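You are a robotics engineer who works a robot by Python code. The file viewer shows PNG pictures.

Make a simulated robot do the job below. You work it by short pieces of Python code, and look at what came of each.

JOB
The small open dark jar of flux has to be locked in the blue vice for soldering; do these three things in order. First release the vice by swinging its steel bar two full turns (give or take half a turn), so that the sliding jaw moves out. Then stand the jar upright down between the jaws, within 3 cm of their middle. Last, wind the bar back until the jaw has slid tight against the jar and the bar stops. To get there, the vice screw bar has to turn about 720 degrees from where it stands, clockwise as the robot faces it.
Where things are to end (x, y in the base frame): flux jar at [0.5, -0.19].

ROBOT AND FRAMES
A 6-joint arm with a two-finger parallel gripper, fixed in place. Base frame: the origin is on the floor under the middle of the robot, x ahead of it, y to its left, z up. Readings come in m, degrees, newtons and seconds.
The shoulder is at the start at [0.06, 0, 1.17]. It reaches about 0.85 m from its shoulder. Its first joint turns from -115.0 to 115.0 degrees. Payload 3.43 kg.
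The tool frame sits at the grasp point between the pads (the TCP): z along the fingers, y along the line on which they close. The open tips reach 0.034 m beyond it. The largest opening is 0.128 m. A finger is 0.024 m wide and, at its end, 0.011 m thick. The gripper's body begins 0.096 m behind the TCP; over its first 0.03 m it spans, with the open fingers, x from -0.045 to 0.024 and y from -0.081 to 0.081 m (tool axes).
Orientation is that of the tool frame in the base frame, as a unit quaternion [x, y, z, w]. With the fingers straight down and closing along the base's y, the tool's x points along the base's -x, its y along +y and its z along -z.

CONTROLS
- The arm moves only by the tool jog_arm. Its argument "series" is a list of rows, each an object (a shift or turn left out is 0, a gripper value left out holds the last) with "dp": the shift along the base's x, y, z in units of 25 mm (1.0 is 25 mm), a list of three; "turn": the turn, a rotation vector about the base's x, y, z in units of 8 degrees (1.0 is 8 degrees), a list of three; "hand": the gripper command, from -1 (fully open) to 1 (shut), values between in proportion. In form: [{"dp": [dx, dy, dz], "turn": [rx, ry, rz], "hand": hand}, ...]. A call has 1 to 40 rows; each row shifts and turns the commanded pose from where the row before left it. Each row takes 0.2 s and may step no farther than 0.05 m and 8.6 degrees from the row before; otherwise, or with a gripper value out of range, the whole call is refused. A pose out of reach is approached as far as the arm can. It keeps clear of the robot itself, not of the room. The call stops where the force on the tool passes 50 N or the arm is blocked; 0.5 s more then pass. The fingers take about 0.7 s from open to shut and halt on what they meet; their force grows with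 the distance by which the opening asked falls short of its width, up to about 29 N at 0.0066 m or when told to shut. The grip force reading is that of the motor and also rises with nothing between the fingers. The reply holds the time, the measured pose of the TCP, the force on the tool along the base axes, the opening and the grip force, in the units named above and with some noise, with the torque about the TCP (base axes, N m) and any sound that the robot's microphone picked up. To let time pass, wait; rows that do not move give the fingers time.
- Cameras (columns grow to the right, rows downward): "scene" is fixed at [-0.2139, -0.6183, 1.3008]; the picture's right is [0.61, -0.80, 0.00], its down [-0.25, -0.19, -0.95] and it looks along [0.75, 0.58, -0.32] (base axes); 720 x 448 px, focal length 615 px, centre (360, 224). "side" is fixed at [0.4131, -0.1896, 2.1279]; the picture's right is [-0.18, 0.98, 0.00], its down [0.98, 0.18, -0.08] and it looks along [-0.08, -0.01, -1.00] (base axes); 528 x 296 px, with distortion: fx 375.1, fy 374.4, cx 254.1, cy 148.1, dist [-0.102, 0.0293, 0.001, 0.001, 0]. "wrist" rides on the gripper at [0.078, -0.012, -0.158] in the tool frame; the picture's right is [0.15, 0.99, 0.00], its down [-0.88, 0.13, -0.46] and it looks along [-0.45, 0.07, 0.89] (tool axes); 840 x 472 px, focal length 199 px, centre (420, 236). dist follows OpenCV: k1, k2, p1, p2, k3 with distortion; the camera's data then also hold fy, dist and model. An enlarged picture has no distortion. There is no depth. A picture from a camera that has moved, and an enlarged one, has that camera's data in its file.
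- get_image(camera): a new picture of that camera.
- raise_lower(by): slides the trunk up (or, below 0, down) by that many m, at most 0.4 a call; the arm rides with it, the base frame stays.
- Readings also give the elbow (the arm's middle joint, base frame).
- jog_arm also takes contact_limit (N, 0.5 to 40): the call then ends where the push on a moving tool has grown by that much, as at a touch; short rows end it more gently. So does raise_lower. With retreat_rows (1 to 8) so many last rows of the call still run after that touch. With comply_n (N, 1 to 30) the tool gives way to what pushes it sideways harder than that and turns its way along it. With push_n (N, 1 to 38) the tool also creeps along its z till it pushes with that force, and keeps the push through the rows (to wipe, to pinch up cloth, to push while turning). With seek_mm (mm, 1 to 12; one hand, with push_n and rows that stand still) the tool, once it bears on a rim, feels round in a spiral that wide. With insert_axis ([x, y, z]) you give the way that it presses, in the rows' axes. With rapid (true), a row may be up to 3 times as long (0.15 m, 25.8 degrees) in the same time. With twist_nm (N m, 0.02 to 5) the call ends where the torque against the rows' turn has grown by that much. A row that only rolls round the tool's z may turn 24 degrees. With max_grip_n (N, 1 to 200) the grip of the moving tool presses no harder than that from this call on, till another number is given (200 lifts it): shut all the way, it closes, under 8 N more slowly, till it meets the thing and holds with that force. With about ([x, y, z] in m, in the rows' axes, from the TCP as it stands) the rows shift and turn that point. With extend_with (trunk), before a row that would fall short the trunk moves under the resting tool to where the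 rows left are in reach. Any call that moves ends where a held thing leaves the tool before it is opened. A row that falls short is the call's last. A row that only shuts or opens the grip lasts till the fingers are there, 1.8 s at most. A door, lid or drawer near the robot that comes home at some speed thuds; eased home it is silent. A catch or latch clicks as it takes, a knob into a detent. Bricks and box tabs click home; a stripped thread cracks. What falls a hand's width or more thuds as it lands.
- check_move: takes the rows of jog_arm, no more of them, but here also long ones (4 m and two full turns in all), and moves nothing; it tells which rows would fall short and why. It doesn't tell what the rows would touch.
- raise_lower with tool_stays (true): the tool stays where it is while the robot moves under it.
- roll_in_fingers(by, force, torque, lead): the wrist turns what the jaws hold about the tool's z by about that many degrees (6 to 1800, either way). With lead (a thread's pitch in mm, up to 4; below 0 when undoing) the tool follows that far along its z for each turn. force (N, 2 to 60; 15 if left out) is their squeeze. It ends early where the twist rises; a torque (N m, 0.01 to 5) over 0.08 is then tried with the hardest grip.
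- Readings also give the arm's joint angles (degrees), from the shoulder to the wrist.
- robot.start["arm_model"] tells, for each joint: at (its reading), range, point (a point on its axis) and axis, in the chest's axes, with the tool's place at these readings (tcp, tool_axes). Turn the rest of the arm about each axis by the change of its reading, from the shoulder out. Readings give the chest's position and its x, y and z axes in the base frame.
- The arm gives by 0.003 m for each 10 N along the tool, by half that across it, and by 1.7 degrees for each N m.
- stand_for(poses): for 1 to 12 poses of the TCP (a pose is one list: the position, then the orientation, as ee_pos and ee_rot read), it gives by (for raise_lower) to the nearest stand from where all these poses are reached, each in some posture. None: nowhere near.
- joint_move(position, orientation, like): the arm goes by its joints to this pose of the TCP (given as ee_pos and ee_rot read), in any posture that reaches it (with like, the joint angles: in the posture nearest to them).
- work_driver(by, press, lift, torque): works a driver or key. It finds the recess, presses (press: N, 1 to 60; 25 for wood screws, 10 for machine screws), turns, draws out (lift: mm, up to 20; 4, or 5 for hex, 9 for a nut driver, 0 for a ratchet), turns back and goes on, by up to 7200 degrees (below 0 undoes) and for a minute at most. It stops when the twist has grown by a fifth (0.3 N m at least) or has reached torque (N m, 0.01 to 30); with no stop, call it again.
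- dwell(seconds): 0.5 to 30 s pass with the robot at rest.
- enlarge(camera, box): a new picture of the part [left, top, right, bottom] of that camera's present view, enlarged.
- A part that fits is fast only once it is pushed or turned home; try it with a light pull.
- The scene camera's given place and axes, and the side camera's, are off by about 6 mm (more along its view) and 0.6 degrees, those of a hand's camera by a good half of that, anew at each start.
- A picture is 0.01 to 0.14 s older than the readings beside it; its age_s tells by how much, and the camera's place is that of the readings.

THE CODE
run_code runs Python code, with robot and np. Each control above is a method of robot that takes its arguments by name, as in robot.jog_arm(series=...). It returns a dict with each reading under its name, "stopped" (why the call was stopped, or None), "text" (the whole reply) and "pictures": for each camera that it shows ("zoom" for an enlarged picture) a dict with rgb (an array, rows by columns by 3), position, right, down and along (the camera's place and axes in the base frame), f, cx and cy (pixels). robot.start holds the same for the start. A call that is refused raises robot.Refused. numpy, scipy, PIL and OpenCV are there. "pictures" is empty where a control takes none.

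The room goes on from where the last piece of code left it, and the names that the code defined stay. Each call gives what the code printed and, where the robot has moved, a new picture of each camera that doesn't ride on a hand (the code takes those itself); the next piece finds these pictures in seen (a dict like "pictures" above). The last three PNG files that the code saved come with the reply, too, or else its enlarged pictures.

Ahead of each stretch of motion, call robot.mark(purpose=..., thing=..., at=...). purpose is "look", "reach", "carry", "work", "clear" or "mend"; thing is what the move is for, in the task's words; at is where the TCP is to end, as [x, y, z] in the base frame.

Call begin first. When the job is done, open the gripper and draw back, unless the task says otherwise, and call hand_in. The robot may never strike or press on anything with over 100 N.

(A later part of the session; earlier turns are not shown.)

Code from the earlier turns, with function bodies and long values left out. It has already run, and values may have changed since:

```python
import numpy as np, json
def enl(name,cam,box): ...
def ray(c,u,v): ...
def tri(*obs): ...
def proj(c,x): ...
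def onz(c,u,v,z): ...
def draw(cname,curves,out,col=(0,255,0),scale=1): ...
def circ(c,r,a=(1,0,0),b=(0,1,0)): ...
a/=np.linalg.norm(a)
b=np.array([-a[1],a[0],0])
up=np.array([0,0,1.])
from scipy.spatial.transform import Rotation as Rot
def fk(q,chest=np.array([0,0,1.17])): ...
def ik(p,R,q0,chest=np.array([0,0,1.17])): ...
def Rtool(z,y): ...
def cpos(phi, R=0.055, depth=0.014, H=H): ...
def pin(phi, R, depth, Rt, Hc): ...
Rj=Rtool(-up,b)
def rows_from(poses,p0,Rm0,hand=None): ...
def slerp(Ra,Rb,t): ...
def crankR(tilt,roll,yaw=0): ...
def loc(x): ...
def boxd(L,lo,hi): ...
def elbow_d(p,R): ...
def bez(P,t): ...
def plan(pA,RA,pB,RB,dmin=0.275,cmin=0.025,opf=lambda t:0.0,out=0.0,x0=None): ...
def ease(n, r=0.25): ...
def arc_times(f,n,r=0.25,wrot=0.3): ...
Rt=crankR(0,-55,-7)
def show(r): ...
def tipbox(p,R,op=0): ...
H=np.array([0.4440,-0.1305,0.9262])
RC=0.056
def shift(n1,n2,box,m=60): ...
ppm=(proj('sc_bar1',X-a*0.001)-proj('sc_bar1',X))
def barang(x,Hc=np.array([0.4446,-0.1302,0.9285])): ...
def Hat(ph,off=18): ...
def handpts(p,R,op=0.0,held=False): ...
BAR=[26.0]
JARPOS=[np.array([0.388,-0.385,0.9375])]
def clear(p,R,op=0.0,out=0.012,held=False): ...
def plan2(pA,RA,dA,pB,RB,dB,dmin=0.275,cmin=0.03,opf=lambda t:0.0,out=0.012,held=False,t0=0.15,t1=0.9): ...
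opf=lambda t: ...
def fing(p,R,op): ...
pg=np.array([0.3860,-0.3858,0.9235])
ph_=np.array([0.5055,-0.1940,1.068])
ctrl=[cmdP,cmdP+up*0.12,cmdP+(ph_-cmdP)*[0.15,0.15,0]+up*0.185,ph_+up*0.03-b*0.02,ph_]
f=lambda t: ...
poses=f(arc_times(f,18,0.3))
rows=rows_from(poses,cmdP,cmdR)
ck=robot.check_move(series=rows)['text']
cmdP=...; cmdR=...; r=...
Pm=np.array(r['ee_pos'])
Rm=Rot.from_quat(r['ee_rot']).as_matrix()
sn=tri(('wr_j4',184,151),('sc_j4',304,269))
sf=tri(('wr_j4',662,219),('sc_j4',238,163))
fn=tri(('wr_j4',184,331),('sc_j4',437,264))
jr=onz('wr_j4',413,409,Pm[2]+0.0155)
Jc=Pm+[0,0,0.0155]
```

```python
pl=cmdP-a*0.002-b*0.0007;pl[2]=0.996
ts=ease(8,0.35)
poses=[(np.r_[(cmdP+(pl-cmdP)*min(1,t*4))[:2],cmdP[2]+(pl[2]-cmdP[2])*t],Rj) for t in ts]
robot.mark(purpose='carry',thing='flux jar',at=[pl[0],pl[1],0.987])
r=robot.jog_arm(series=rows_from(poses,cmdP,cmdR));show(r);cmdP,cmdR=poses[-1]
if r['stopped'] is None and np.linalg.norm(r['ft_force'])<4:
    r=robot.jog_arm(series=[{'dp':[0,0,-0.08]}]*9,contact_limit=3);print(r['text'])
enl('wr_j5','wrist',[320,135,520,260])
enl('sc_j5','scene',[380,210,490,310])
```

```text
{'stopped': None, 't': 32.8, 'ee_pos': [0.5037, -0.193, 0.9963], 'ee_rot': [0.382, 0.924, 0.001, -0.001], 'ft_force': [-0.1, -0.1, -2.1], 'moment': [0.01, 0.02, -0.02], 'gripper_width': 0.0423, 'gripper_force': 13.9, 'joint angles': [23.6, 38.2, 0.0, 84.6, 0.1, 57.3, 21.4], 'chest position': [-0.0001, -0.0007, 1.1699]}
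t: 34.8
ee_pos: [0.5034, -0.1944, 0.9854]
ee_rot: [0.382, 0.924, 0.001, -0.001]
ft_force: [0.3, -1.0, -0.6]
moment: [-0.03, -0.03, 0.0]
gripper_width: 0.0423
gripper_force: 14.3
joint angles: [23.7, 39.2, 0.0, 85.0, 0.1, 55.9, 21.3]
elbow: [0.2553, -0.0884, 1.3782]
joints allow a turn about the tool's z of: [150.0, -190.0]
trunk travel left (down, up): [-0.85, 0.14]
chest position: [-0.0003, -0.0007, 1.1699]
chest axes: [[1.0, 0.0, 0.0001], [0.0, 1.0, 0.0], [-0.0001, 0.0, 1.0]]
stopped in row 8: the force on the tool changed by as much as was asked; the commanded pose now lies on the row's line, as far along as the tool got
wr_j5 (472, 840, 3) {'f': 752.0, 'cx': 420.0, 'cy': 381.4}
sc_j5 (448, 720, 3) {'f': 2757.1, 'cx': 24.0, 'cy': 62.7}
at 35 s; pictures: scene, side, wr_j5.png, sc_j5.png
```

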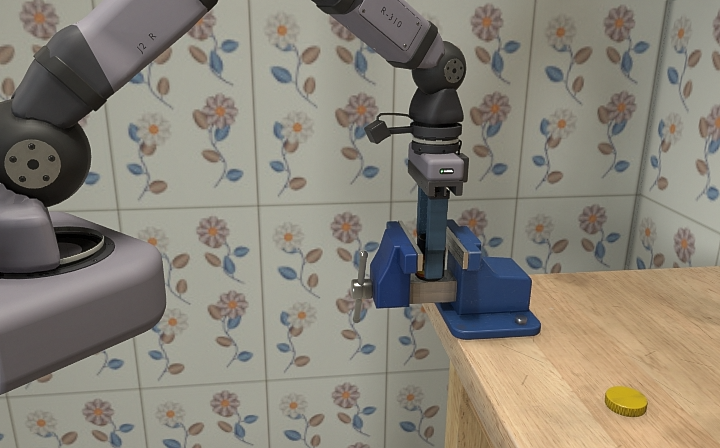

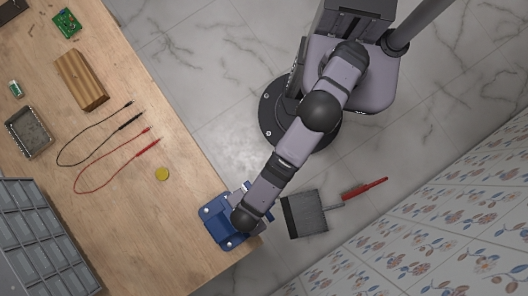

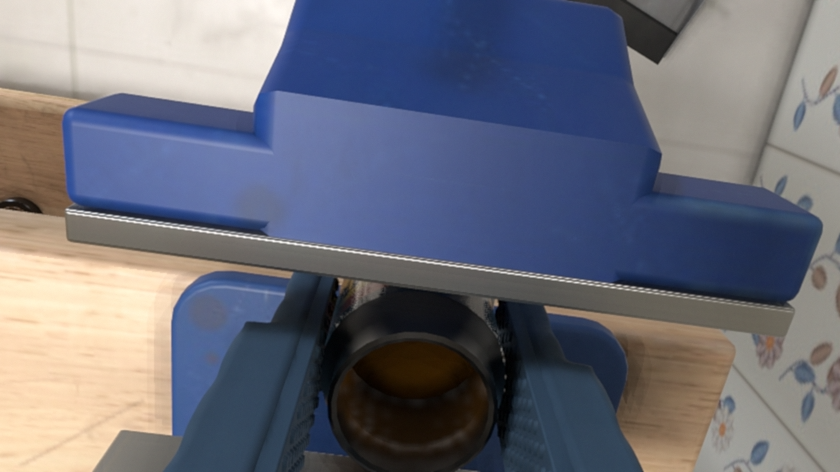

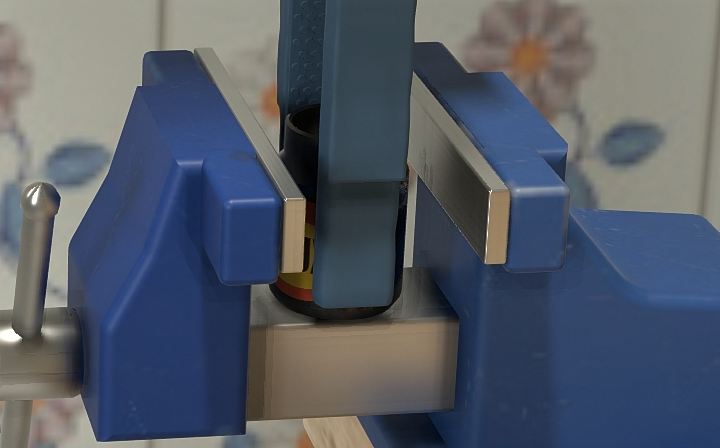

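```python
cmdP=np.array([pl[0],pl[1],r['ee_pos'][2]])
pu=cmdP.copy();pu[2]=1.062
poses=[(cmdP+(pu-cmdP)*t,Rj) for t in ease(6,0.35)]
rows=[{'hand':-0.03}]+rows_from(poses,cmdP,cmdR)
robot.mark(purpose='clear',thing='flux jar',at=pu.tolist())
r=robot.jog_arm(series=rows,max_grip_n=200);show(r);cmdP,cmdR=poses[-1]
print('err',(np.array(r['ee_pos'])-cmdP).round(4))
enl('wr_j6','wrist',[320,135,520,260])
enl('sc_j6','scene',[380,210,490,310])
pe=pin(62,RC,-0.010,Rt,H-a*0.012)
opf=lambda t:0.066*np.clip(1-(t-0.1)/0.3,0,1)
f,c=plan2(cmdP,cmdR,up*0.01-a*0.02,pe,Rt,-a*0.035+up*0.01,opf=opf,t0=0.05,t1=0.93,dmin=0.262,cmin=0.018)
ts=arc_times(f,22,0.25);poses=f(ts);q=np.array(r['joint angles'])
cl=[]
for t,(p,R) in zip(ts,poses):
    q,e=ik(p,R,q);cl.append(clear(p,R,opf(t)));print(round(t,2),p.round(3),loc(p+0.034*R[:,2]).round(3),q.round(),round(cl[-1],3))
hand=[1-2*opf(t)/0.128 for t in ts]
rows=rows_from(poses,cmdP,cmdR,hand)
print(max(np.linalg.norm(x['turn'])*8 for x in rows),max(np.linalg.norm(x['dp'])*25 for x in rows))
ck=robot.check_move(series=rows)['text'];print(ck)
```

```text
{'stopped': None, 't': 36.8, 'ee_pos': [0.5022, -0.1931, 1.0614], 'ee_rot': [0.382, 0.924, 0.002, 0.001], 'ft_force': [0.1, 0.1, -0.4], 'moment': [0.02, 0.03, -0.02], 'gripper_width': 0.0652, 'gripper_force': 0.1, 'joint angles': [23.7, 33.0, 0.0, 80.4, 0.1, 66.6, 21.3], 'chest position': [-0.0002, -0.0007, 1.1699]}
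err [-0.0014 -0.     -0.0006]
wr_j6 (472, 840, 3) {'f': 752.0, 'cx': 420.0, 'cy': 381.4}
sc_j6 (448, 720, 3) {'f': 2757.1, 'cx': 24.0, 'cy': 62.7}
0.03 [ 0.501 -0.191  1.063] [ 0.083 -0.002  0.103] [23. 32.  0. 81. -0. 66. 22.] 0.023
0.07 [ 0.495 -0.186  1.065] [ 0.077 -0.003  0.105] [22. 30.  0. 85. -2. 64. 23.] 0.023
0.12 [ 0.488 -0.18   1.066] [ 0.069 -0.005  0.106] [20. 26.  0. 91. -5. 60. 25.] 0.022
0.17 [ 0.479 -0.172  1.066] [ 0.059 -0.007  0.106] [ 18.  22.   0.  97. -10.  56.  29.] 0.021
0.21 [ 0.469 -0.163  1.065] [ 0.048 -0.01   0.106] [ 14.  19.   0. 103. -17.  51.  35.] 0.019
0.26 [ 0.459 -0.154  1.064] [ 0.038 -0.012  0.106] [ 11.  16.   0. 110. -25.  48.  43.] 0.017
0.31 [ 0.449 -0.145  1.061] [ 0.027 -0.014  0.104] [  6.  14.   0. 115. -34.  46.  52.] 0.019
0.35 [ 0.439 -0.136  1.058] [ 0.016 -0.016  0.103] [  2.  12.   0. 121. -43.  46.  63.] 0.022
0.4 [ 0.43  -0.128  1.054] [ 0.006 -0.017  0.1  ] [ -3.  12.   0. 125. -52.  47.  74.] 0.025
0.44 [ 0.421 -0.119  1.049] [-0.004 -0.019  0.097] [ -7.  13.   0. 129. -60.  49.  84.] 0.02
0.49 [ 0.412 -0.112  1.042] [-0.013 -0.021  0.093] [-12.  15.   0. 133. -67.  52.  94.] 0.018
0.54 [ 0.404 -0.106  1.035] [-0.021 -0.023  0.088] [-16.  18.   0. 135. -73.  56. 103.] 0.018
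0.59 [ 0.396 -0.101  1.026] [-0.028 -0.025  0.082] [-21.  22.   0. 138. -77.  60. 111.] 0.018
0.64 [ 0.389 -0.098  1.017] [-0.034 -0.028  0.075] [-24.  27.   0. 140. -81.  64. 119.] 0.019
0.69 [ 0.383 -0.097  1.007] [-0.038 -0.031  0.068] [-27.  33.   0. 141. -85.  69. 127.] 0.018
0.73 [ 0.377 -0.097  0.996] [-0.04  -0.034  0.06 ] [-29.  40.   0. 142. -88.  73. 133.] 0.018
0.78 [ 0.373 -0.099  0.986] [-0.041 -0.038  0.052] [-31.  48.   0. 142. -90.  78. 140.] 0.018
0.83 [ 0.369 -0.103  0.976] [-0.039 -0.041  0.045] [-31.  55.   0. 142. -93.  83. 145.] 0.018
0.88 [ 0.368 -0.108  0.966] [-0.037 -0.044  0.038] [-31.  62.   0. 141. -95.  87. 150.] 0.018
0.93 [ 0.368 -0.113  0.959] [-0.032 -0.047  0.032] [-29.  67.   0. 139. -97.  92. 152.] 0.017
0.98 [ 0.371 -0.119  0.954] [-0.026 -0.048  0.028] [ -27.   70.    0.  138. -100.   95.  153.] 0.015
1.0 [ 0.373 -0.122  0.952] [-0.022 -0.048  0.026] [ -26.   71.    0.  138. -101.   96.  153.] 0.014
5.748880360724226 13.584501165285323
every row is in reach
at 37 s; pictures: scene, side, wr_j6.png, sc_j6.png
```

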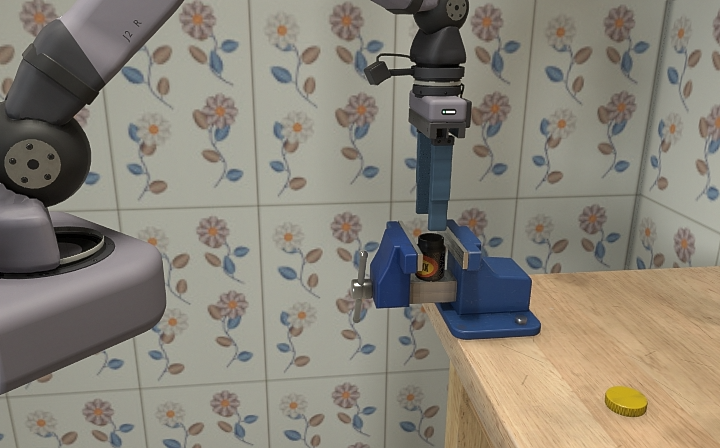

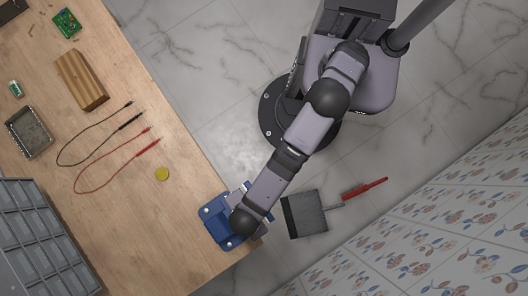

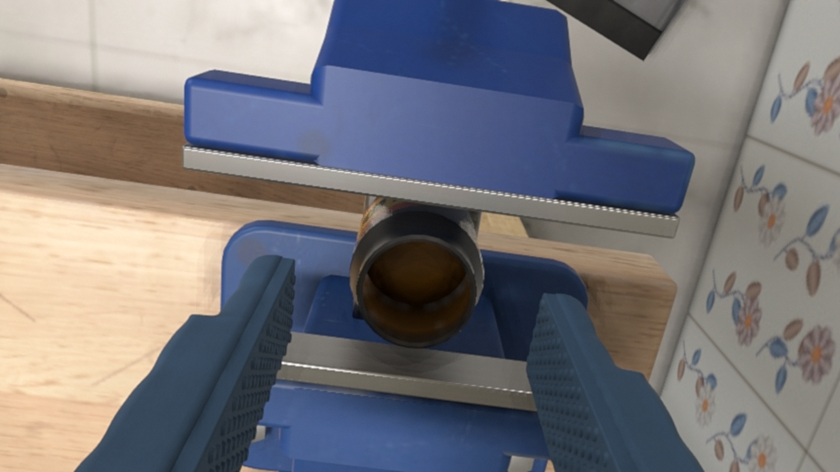

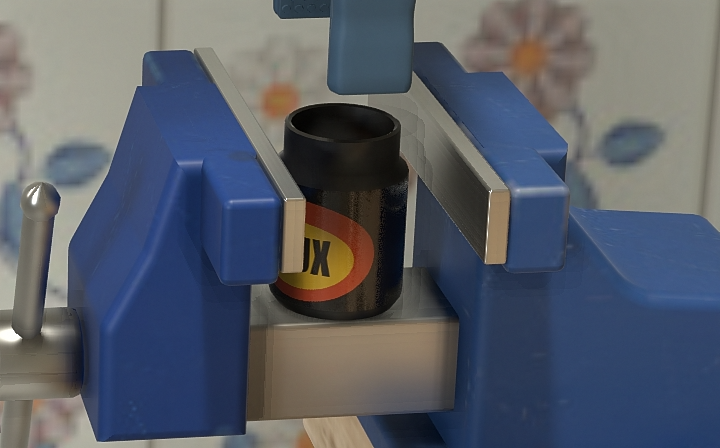

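```python
pin0=pin(58,RC,0.0115,Rt,H-a*0.012)
def g(t):
    o=[]
    for x in np.atleast_1d(t):
        o.append(f(x/0.9)[0] if x<=0.9 else (pe+(pin0-pe)*(x-0.9)/0.1,Rt))
    return o
ts=arc_times(g,23,0.25);poses=g(ts)
print([round(float(clear(p,R,opf(t/0.9))),3) for t,(p,R) in zip(ts,poses)])
hand=[1-2*opf(t/0.9)/0.128 for t in ts]
rows=rows_from(poses,cmdP,cmdR,hand)
ck=robot.check_move(series=rows)['text'];print(ck)
if ck.startswith('every'):
    robot.mark(purpose='reach',thing='steel bar of the vice',at=pin0.tolist())
    r=robot.jog_arm(series=rows);show(r);cmdP,cmdR=poses[-1]
    print('err',(np.array(r['ee_pos'])-cmdP).round(4))
    enl('sc_bar4','scene',[320,230,460,325])
    enl('sd_bar4','side',[215,172,303,232])
    sh=shift('sc_bar1','sc_bar4',(430,70,552,186));print(sh,sh[0]@ppm/(ppm@ppm))
```

```text
[0.023, 0.023, 0.023, 0.021, 0.019, 0.017, 0.019, 0.021, 0.024, 0.021, 0.018, 0.018, 0.018, 0.019, 0.018, 0.018, 0.018, 0.018, 0.018, 0.017, 0.013, 0.01, 0.006]
every row is in reach
{'stopped': None, 't': 41.6, 'ee_pos': [0.3879, -0.1377, 0.956], 'ee_rot': [-0.016, 0.708, -0.569, 0.418], 'ft_force': [0.8, 0.2, 0.5], 'moment': [-0.01, -0.01, 0.03], 'gripper_width': 0.0, 'gripper_force': 20.6, 'joint angles': [-19.3, 69.3, 0.0, 137.4, -106.4, 98.0, 150.5], 'chest position': [-0.0001, -0.0008, 1.1699]}
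err [-0.0002  0.      0.0001]
sc_bar4 (448, 720, 3) {'f': 2902.3, 'cx': 218.5, 'cy': -28.3}
sd_bar4 (296, 528, 3) {'f': 1832.3, 'cx': 240.0, 'cy': -117.1}
(array([-41.86,   1.65]), np.float32(0.8357247)) 12.001616351833347
at 42 s; pictures: scene, side, sc_bar4.png, sd_bar4.png
```

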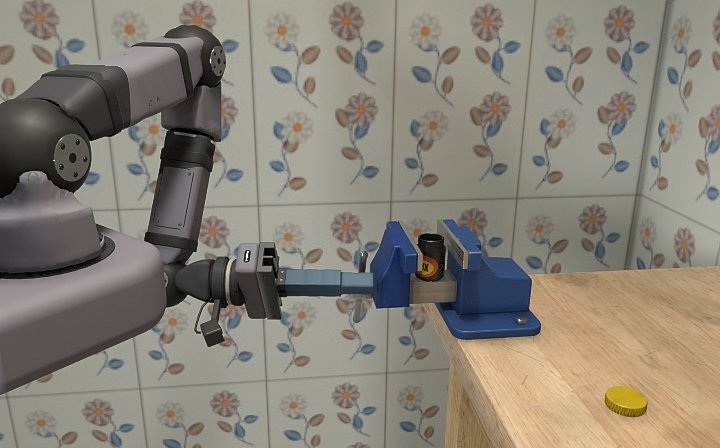

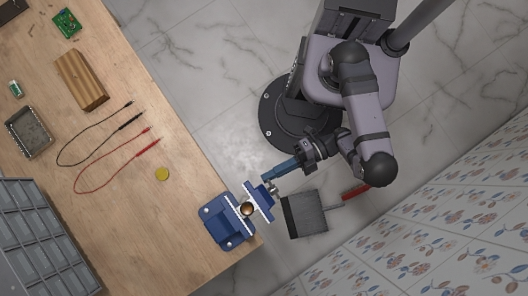

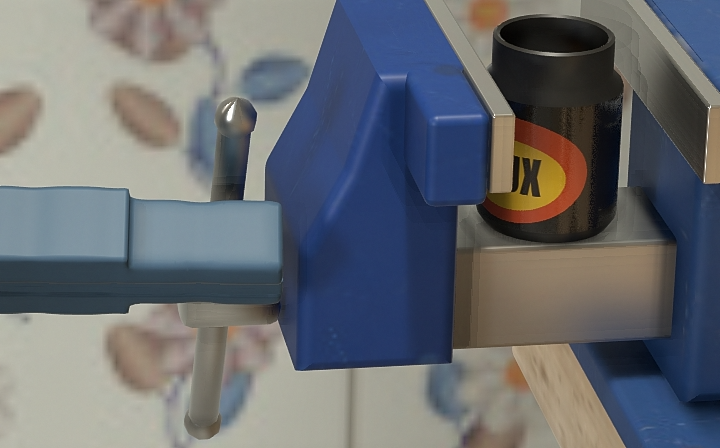

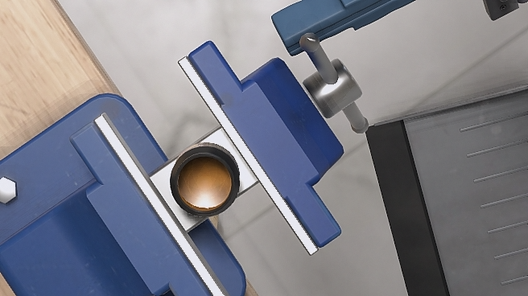

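```python
phs=778-ease(40,0.08)*(778-112)
poses=[(pin(ph,RC,0.012,Rt,Hat(ph,-17)),Rt) for ph in phs]
rows=rows_from(poses,cmdP,cmdR)
ck=robot.check_move(series=rows)['text'];print(ck)
if ck.startswith('every'):
    robot.mark(purpose='work',thing='steel bar of the vice',at=poses[-1][0].tolist())
    r=robot.jog_arm(series=rows);show(r);cmdP,cmdR=poses[-1]
    print('err',(np.array(r['ee_pos'])-cmdP).round(4))
    enl('sc_bar5','scene',[320,230,460,325])
    enl('sd_bar5','side',[215,172,303,232])
    enl('sd_jar5','side',[225,196,271,222])
    sh=shift('sc_bar1','sc_bar5',(430,70,530,186));print(sh,sh[0]@ppm/(ppm@ppm))
```

```text
every row is in reach
{'stopped': None, 't': 50.0, 'ee_pos': [0.3949, -0.1465, 0.9052], 'ee_rot': [-0.019, 0.708, -0.568, 0.42], 'ft_force': [0.8, -0.7, -1.3], 'moment': [-0.03, 0.05, 0.0], 'gripper_width': 0.0, 'gripper_force': 19.9, 'joint angles': [-15.6, 79.5, 0.0, 128.5, -110.0, 100.1, 151.0], 'chest position': [0.0001, -0.0005, 1.1699]}
err [ 0.002   0.0025 -0.    ]
sc_bar5 (448, 720, 3) {'f': 2902.3, 'cx': 218.5, 'cy': -28.3}
sd_bar5 (296, 528, 3) {'f': 1832.3, 'cx': 240.0, 'cy': -117.1}
sd_jar5 (296, 528, 3) {'f': 4229.9, 'cx': 333.2, 'cy': -542.3}
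(array([-3.66, -0.16]), np.float32(0.99207324)) 1.0450564238027789
at 50 s; pictures: scene, side, sc_bar5.png, sd_bar5.png, sd_jar5.png
```

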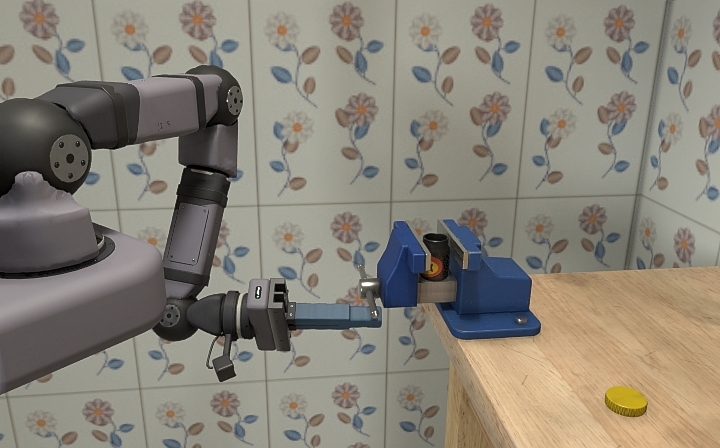

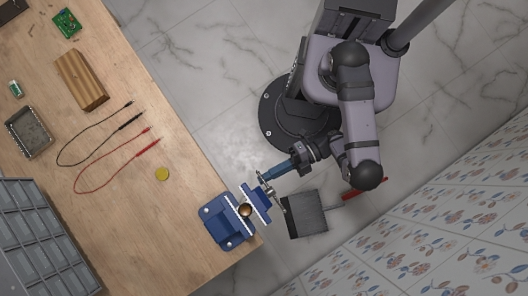

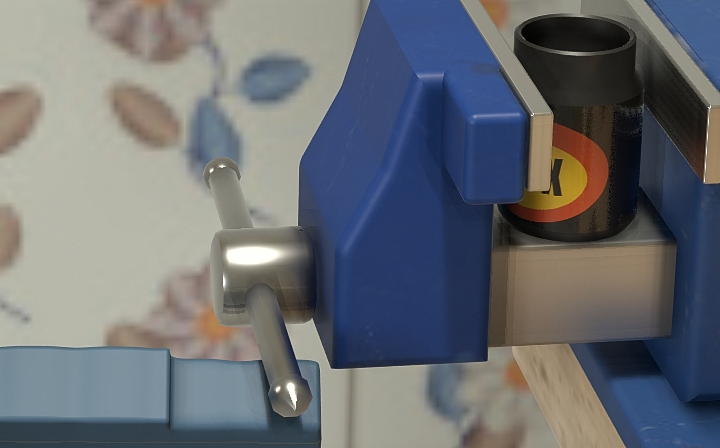

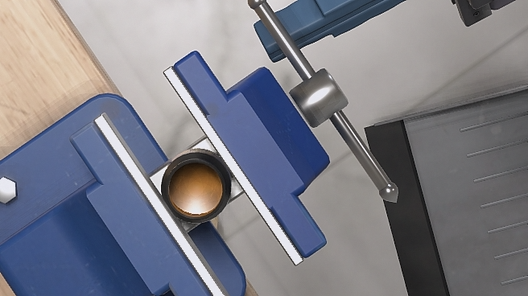

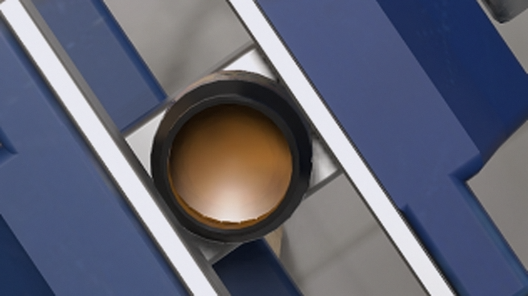

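```python
steps=np.r_[3,np.full(13,5.0),np.full(26,3.6)]
phs=112-np.cumsum(steps)
poses=[(pin(ph,RC,0.012,Rt,Hat(ph,-17)),Rt) for ph in phs]
robot.mark(purpose='work',thing='steel bar of the vice',at=poses[-1][0].tolist())
r=robot.jog_arm(series=rows_from(poses,cmdP,cmdR),contact_limit=8);print(r['text'])
def pinang(r):
    L=loc(np.array(r['ee_pos'])+0.022*Rt[:,2]);return np.degrees(np.arctan2(-L[1],L[2])),np.hypot(L[1],L[2]),L[0]
print('pin',pinang(r),'last',phs[-1])
enl('sc_bar6','scene',[320,230,460,325])
enl('sd_bar6','side',[215,172,303,232])
enl('sd_jar6','side',[225,196,271,222])
sh=shift('sc_bar1','sc_bar6',(430,70,530,186));print(sh,sh[0]@ppm/(ppm@ppm))
```

```text
t: 58.3
ee_pos: [0.4614, -0.0867, 0.9622]
ee_rot: [-0.017, 0.707, -0.569, 0.419]
ft_force: [-2.3, -1.2, 1.1]
moment: [-0.05, 0.05, -0.04]
gripper_width: 0.0
gripper_force: 20.3
joint angles: [-24.4, 64.4, 0.0, 124.1, -103.0, 92.0, 133.1]
elbow: [0.317, 0.1177, 1.2658]
joints allow a turn about the tool's z of: [30.0, -300.0]
trunk travel left (down, up): [-0.85, 0.14]
chest position: [-0.0005, -0.0008, 1.1699]
chest axes: [[1.0, 0.0, 0.0003], [0.0, 1.0, 0.0001], [-0.0003, -0.0001, 1.0]]
pin (np.float64(-48.3951256277683), np.float64(0.05421769802067348), np.float64(0.0030460530086009233)) last -49.59999999999985
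sc_bar6 (448, 720, 3) {'f': 2902.3, 'cx': 218.5, 'cy': -28.3}
sd_bar6 (296, 528, 3) {'f': 1832.3, 'cx': 240.0, 'cy': -117.1}
sd_jar6 (296, 528, 3) {'f': 4229.9, 'cx': 333.2, 'cy': -542.3}
(array([5.71, 0.1 ]), np.float32(0.99217874)) -1.6325149883925265
at 58 s; pictures: scene, side, sc_bar6.png, sd_bar6.png, sd_jar6.png
```

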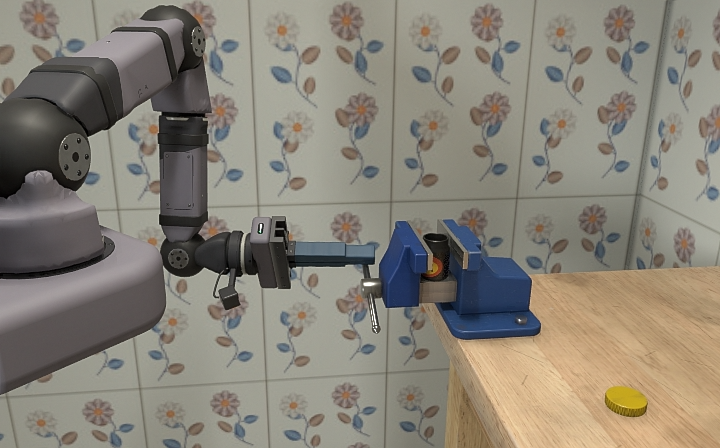

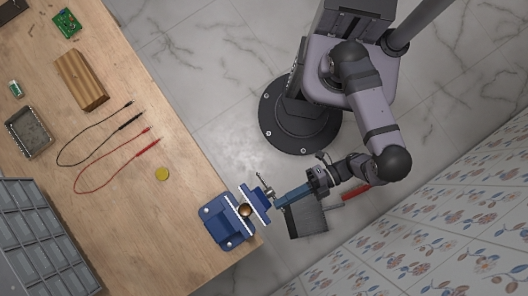

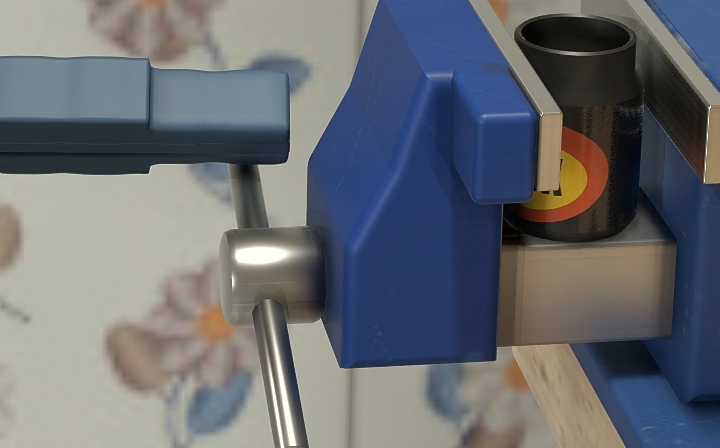

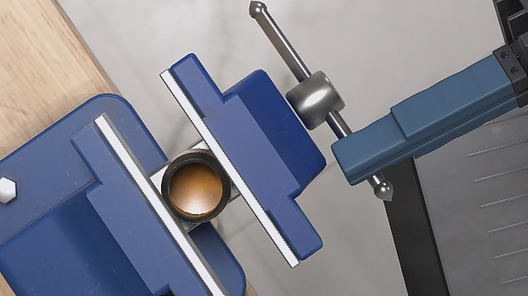

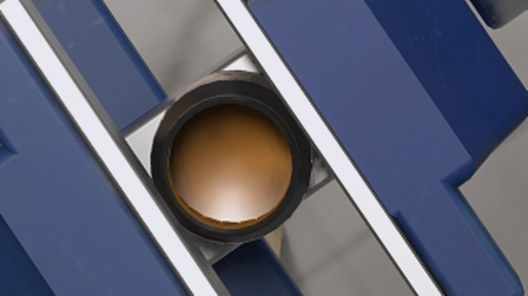

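```python
cmdP,cmdR=poses[-1];ph0=phs[-1]
phs=ph0-np.cumsum(np.full(36,3.0))
poses=[(pin(ph,RC,0.012,Rt,Hat(ph,-17)),Rt) for ph in phs]
robot.mark(purpose='work',thing='steel bar of the vice',at=poses[10][0].tolist())
r=robot.jog_arm(series=rows_from(poses,cmdP,cmdR),contact_limit=9);print(r['text'])
print('pin',pinang(r),'last',phs[-1])
enl('sc_bar7','scene',[320,230,460,325])
enl('sd_bar7','side',[215,172,303,232])
enl('sd_jar7','side',[225,196,271,222])
sh=shift('sc_bar1','sc_bar7',(430,70,530,186));print(sh,sh[0]@ppm/(ppm@ppm))
```

```text
t: 63.5
ee_pos: [0.4694, -0.0784, 0.9066]
ee_rot: [-0.016, 0.706, -0.57, 0.421]
ft_force: [0.3, 0.7, 0.1]
moment: [0.0, -0.01, 0.02]
gripper_width: 0.0
gripper_force: 20.6
joint angles: [-25.0, 75.6, 0.0, 113.6, -102.6, 92.3, 134.0]
elbow: [0.329, 0.1263, 1.2072]
joints allow a turn about the tool's z of: [30.0, -300.0]
trunk travel left (down, up): [-0.85, 0.14]
chest position: [-0.0003, -0.0007, 1.1698]
chest axes: [[1.0, 0.0, 0.0001], [0.0, 1.0, 0.0], [-0.0001, 0.0, 1.0]]
stopped in row 23: the force on the tool changed by as much as was asked; the commanded pose now lies on the row's line, as far along as the tool got
pin (np.float64(-110.62860163730544), np.float64(0.05563300043355386), np.float64(0.0028013170297674023)) last -157.59999999999985
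sc_bar7 (448, 720, 3) {'f': 2902.3, 'cx': 218.5, 'cy': -28.3}
sd_bar7 (296, 528, 3) {'f': 1832.3, 'cx': 240.0, 'cy': -117.1}
sd_jar7 (296, 528, 3) {'f': 4229.9, 'cx': 333.2, 'cy': -542.3}
(array([ 9.15, -0.34]), np.float32(0.9935869)) -2.6230906238350284
at 64 s; pictures: scene, side, sc_bar7.png, sd_bar7.png, sd_jar7.png
```

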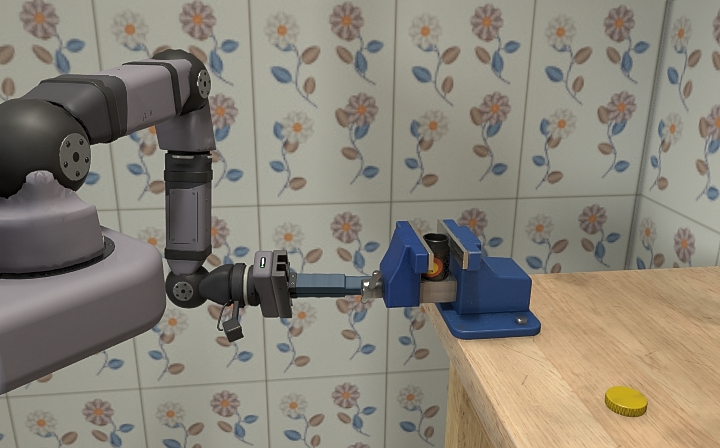

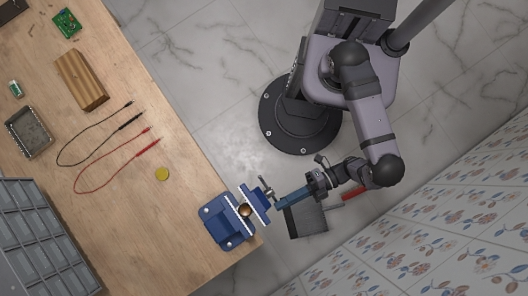

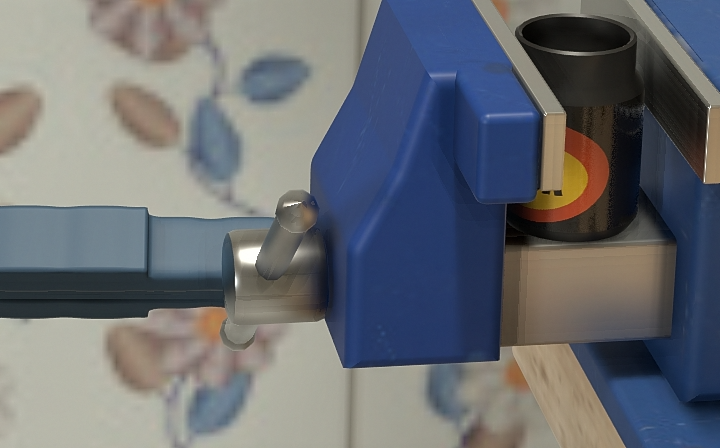

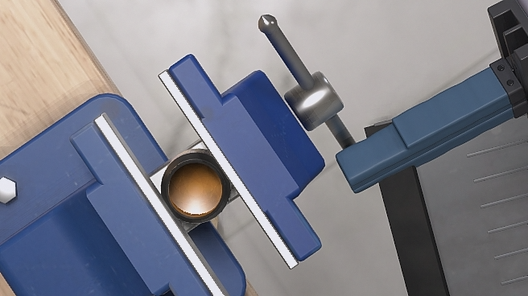

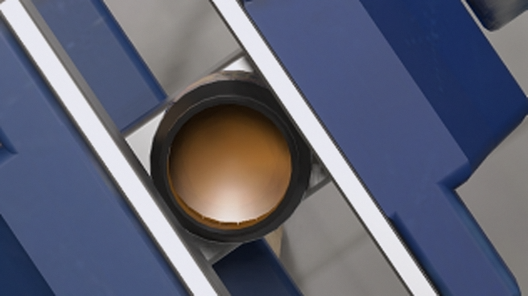

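```python
ph0=pinang(r)[0];cmdP=pin(ph0,RC,0.012,Rt,Hat(ph0,-17));print(cmdP,r['ee_pos'])
phs=ph0-np.cumsum(np.full(30,1.5))
poses=[(pin(ph,RC,0.012,Rt,Hat(ph,-17)),Rt) for ph in phs]
robot.mark(purpose='work',thing='steel bar of the vice',at=poses[5][0].tolist())
r=robot.jog_arm(series=rows_from(poses,cmdP,cmdR),contact_limit=16);print(r['text'])
print('pin',pinang(r),'from',ph0)
enl('sc_bar8','scene',[320,230,460,325])
enl('sd_bar8','side',[215,172,303,232])
enl('sd_jar8','side',[225,196,271,222])
sh=shift('sc_bar1','sc_bar8',(430,70,530,186));print(sh,sh[0]@ppm/(ppm@ppm))
print('bar end shift',shift('sc_bar7','sc_bar8',(272,188,318,235)))
```

```text
[ 0.46952074 -0.07803431  0.9064707 ] [0.4694, -0.0784, 0.9066]
t: 65.5
ee_pos: [0.4682, -0.0788, 0.9032]
ee_rot: [-0.018, 0.699, -0.575, 0.425]
ft_force: [0.8, -0.2, 2.9]
moment: [-0.06, -0.05, -0.02]
gripper_width: 0.0
gripper_force: 19.7
joint angles: [-25.0, 76.9, 0.0, 112.7, -102.6, 93.2, 134.5]
elbow: [0.3299, 0.125, 1.2018]
joints allow a turn about the tool's z of: [30.0, -300.0]
trunk travel left (down, up): [-0.85, 0.14]
chest position: [-0.0004, -0.0007, 1.1697]
chest axes: [[1.0, 0.0, 0.0002], [0.0, 1.0, 0.0], [-0.0002, 0.0, 1.0]]
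stopped in row 7: the force on the tool changed by as much as was asked; the commanded pose now lies on the row's line, as far along as the tool got
pin (np.float64(-114.30265676270417), np.float64(0.05588538471724196), np.float64(0.0022388343387335944)) from -110.62860163730544
sc_bar8 (448, 720, 3) {'f': 2902.3, 'cx': 218.5, 'cy': -28.3}
sd_bar8 (296, 528, 3) {'f': 1832.3, 'cx': 240.0, 'cy': -117.1}
sd_jar8 (296, 528, 3) {'f': 4229.9, 'cx': 333.2, 'cy': -542.3}
(array([ 9.27, -0.46]), np.float32(0.99138176)) -2.659123370372349
bar end shift (array([ -0.44, -10.22]), np.float32(0.8698929))
at 66 s; pictures: scene, side, sc_bar8.png, sd_bar8.png, sd_jar8.png
```

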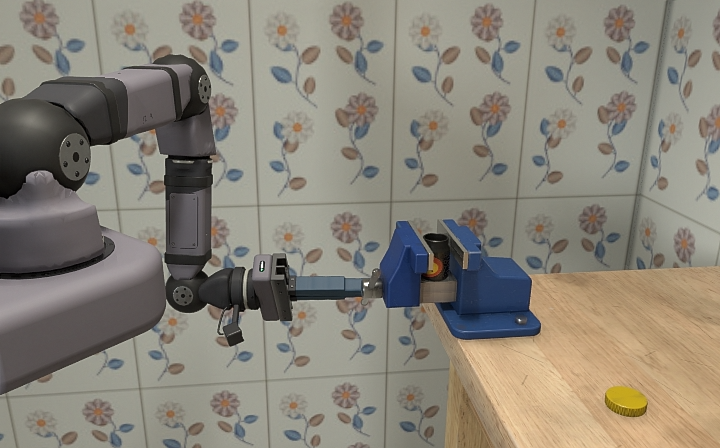

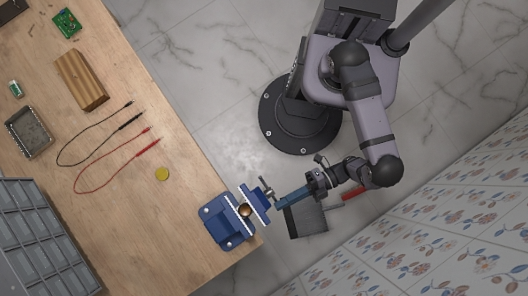

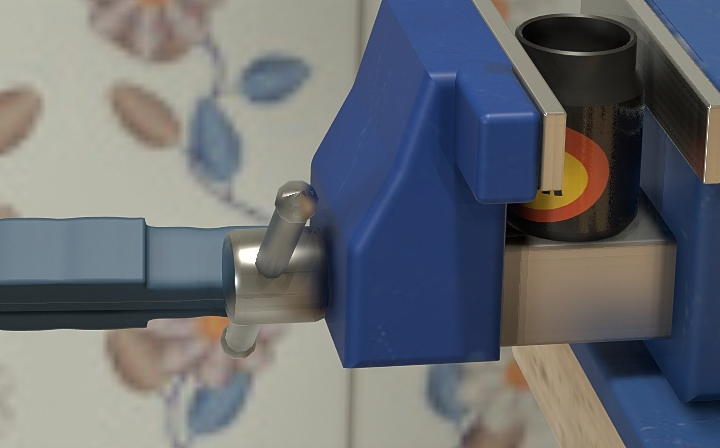

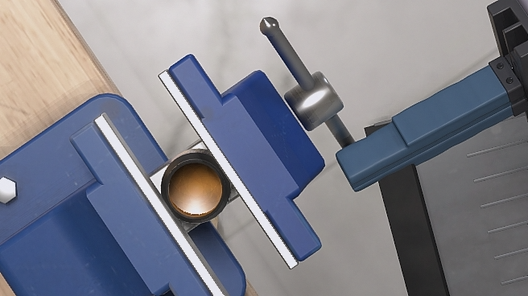

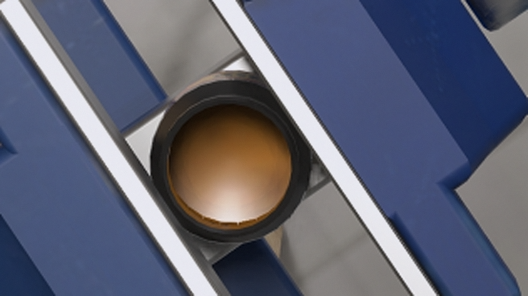

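```python
cmdP=np.array(r['ee_pos']);cmdR=Rt
tang=np.array([0,0,0.])+(-np.sin(np.radians(-114))*up-np.cos(np.radians(-114))*b)
pf=cmdP-a*0.095+b*0.05+up*0.025
ctrl=[cmdP,cmdP+tang*0.018-a*0.008,cmdP+tang*0.025-a*0.05+b*0.015,pf]
f=lambda t:[(p,Rt) for p in bez(ctrl,np.atleast_1d(t))]
poses=f(arc_times(f,11,0.3))
hand=[None]*5+[0.6,0.2,-0.3,-0.7,-1,-1]
BAR[0]=-129
print([(round(float(loc(p+0.034*R[:,2])[0]),3),round(float(clear(p,R,0 if h is None else (1-h)*0.064,out=-0.0027)),3)) for (p,R),h in zip(poses,hand)])
rows=rows_from(poses,cmdP,cmdR,hand)
ck=robot.check_move(series=rows)['text'];print(ck)
if ck.startswith('every'):
    robot.mark(purpose='clear',thing='steel bar of the vice',at=pf.tolist())
    r=robot.jog_arm(series=rows);show(r)
    enl('sc_bar9','scene',[320,230,460,325])
    enl('sd_bar9','side',[215,172,303,232])
    enl('sc_fin','scene',[340,200,560,350])
    sh=shift('sc_bar1','sc_bar9',(430,70,530,186));print(sh,sh[0]@ppm/(ppm@ppm))
    print('bar end shift',shift('sc_bar8','sc_bar9',(272,178,318,225)))
    print('jar rim',tri(('sc_bar9',577,35),('sd_bar9',196,187)))
```

```text
[(0.013, -0.001), (0.007, 0.003), (-0.003, 0.01), (-0.014, 0.021), (-0.025, 0.033), (-0.037, 0.042), (-0.048, 0.055), (-0.06, 0.068), (-0.071, 0.081), (-0.078, 0.09), (-0.081, 0.093)]
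every row is in reach
{'stopped': None, 't': 68.1, 'ee_pos': [0.4379, 0.0238, 0.9297], 'ee_rot': [-0.017, 0.708, -0.568, 0.419], 'ft_force': [-0.1, -0.7, 0.0], 'moment': [-0.01, 0.01, 0.01], 'gripper_width': 0.1278, 'gripper_force': 0.0, 'joint angles': [-44.6, 70.8, 0.0, 111.2, -83.2, 89.6, 127.1], 'chest position': [-0.0002, -0.0006, 1.1699]}
sc_bar9 (448, 720, 3) {'f': 2902.3, 'cx': 218.5, 'cy': -28.3}
sd_bar9 (296, 528, 3) {'f': 1832.3, 'cx': 240.0, 'cy': -117.1}
sc_fin (448, 720, 3) {'f': 1838.1, 'cx': 91.2, 'cy': 71.7}
(array([ 9.26, -0.45]), np.float32(0.9914589)) -2.656120641494239
bar end shift (array([ 0.02, -0.02]), np.float32(0.9849206))
jar rim (array([ 0.5108, -0.2003,  1.004 ]), [1.5, 1.5])
at 68 s; pictures: scene, side, sc_bar9.png, sd_bar9.png, sc_fin.png
```

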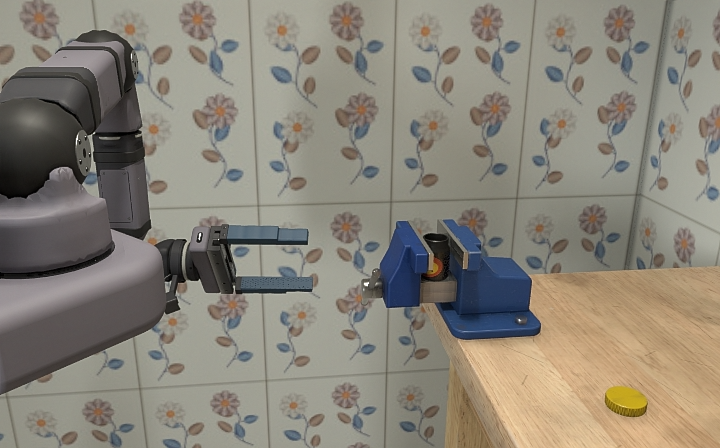

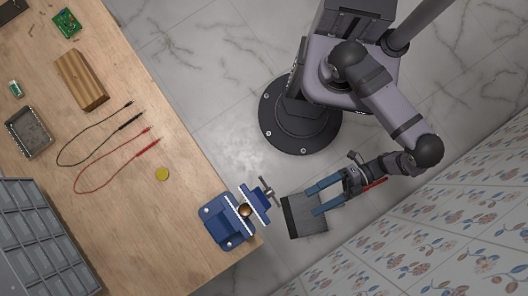

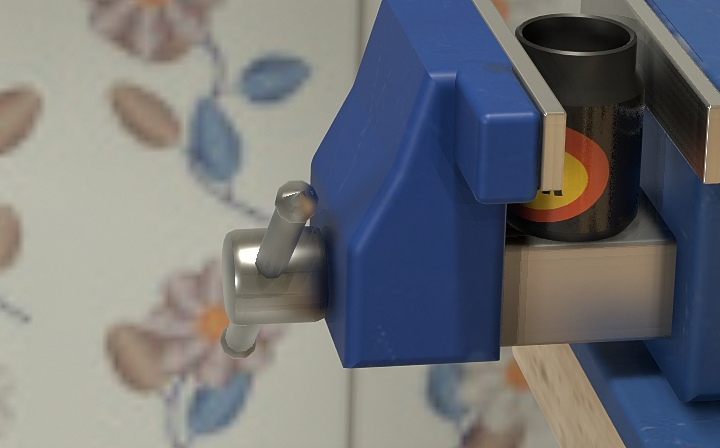

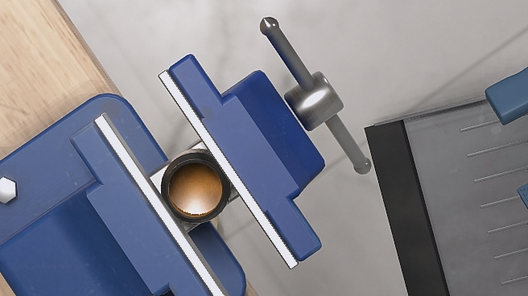

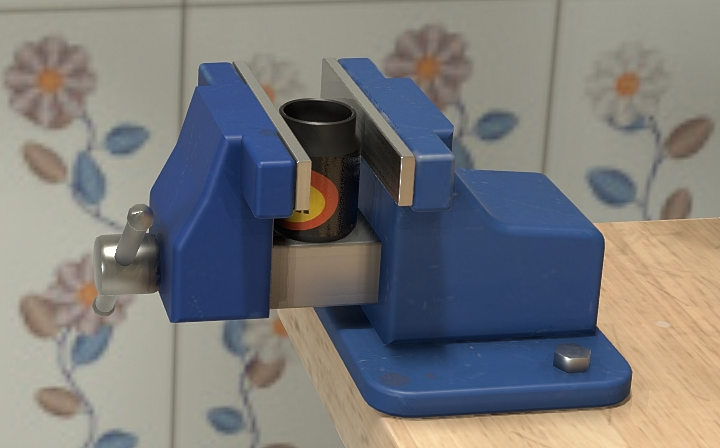

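Request:
hand_in()

```text
Handed in.
```

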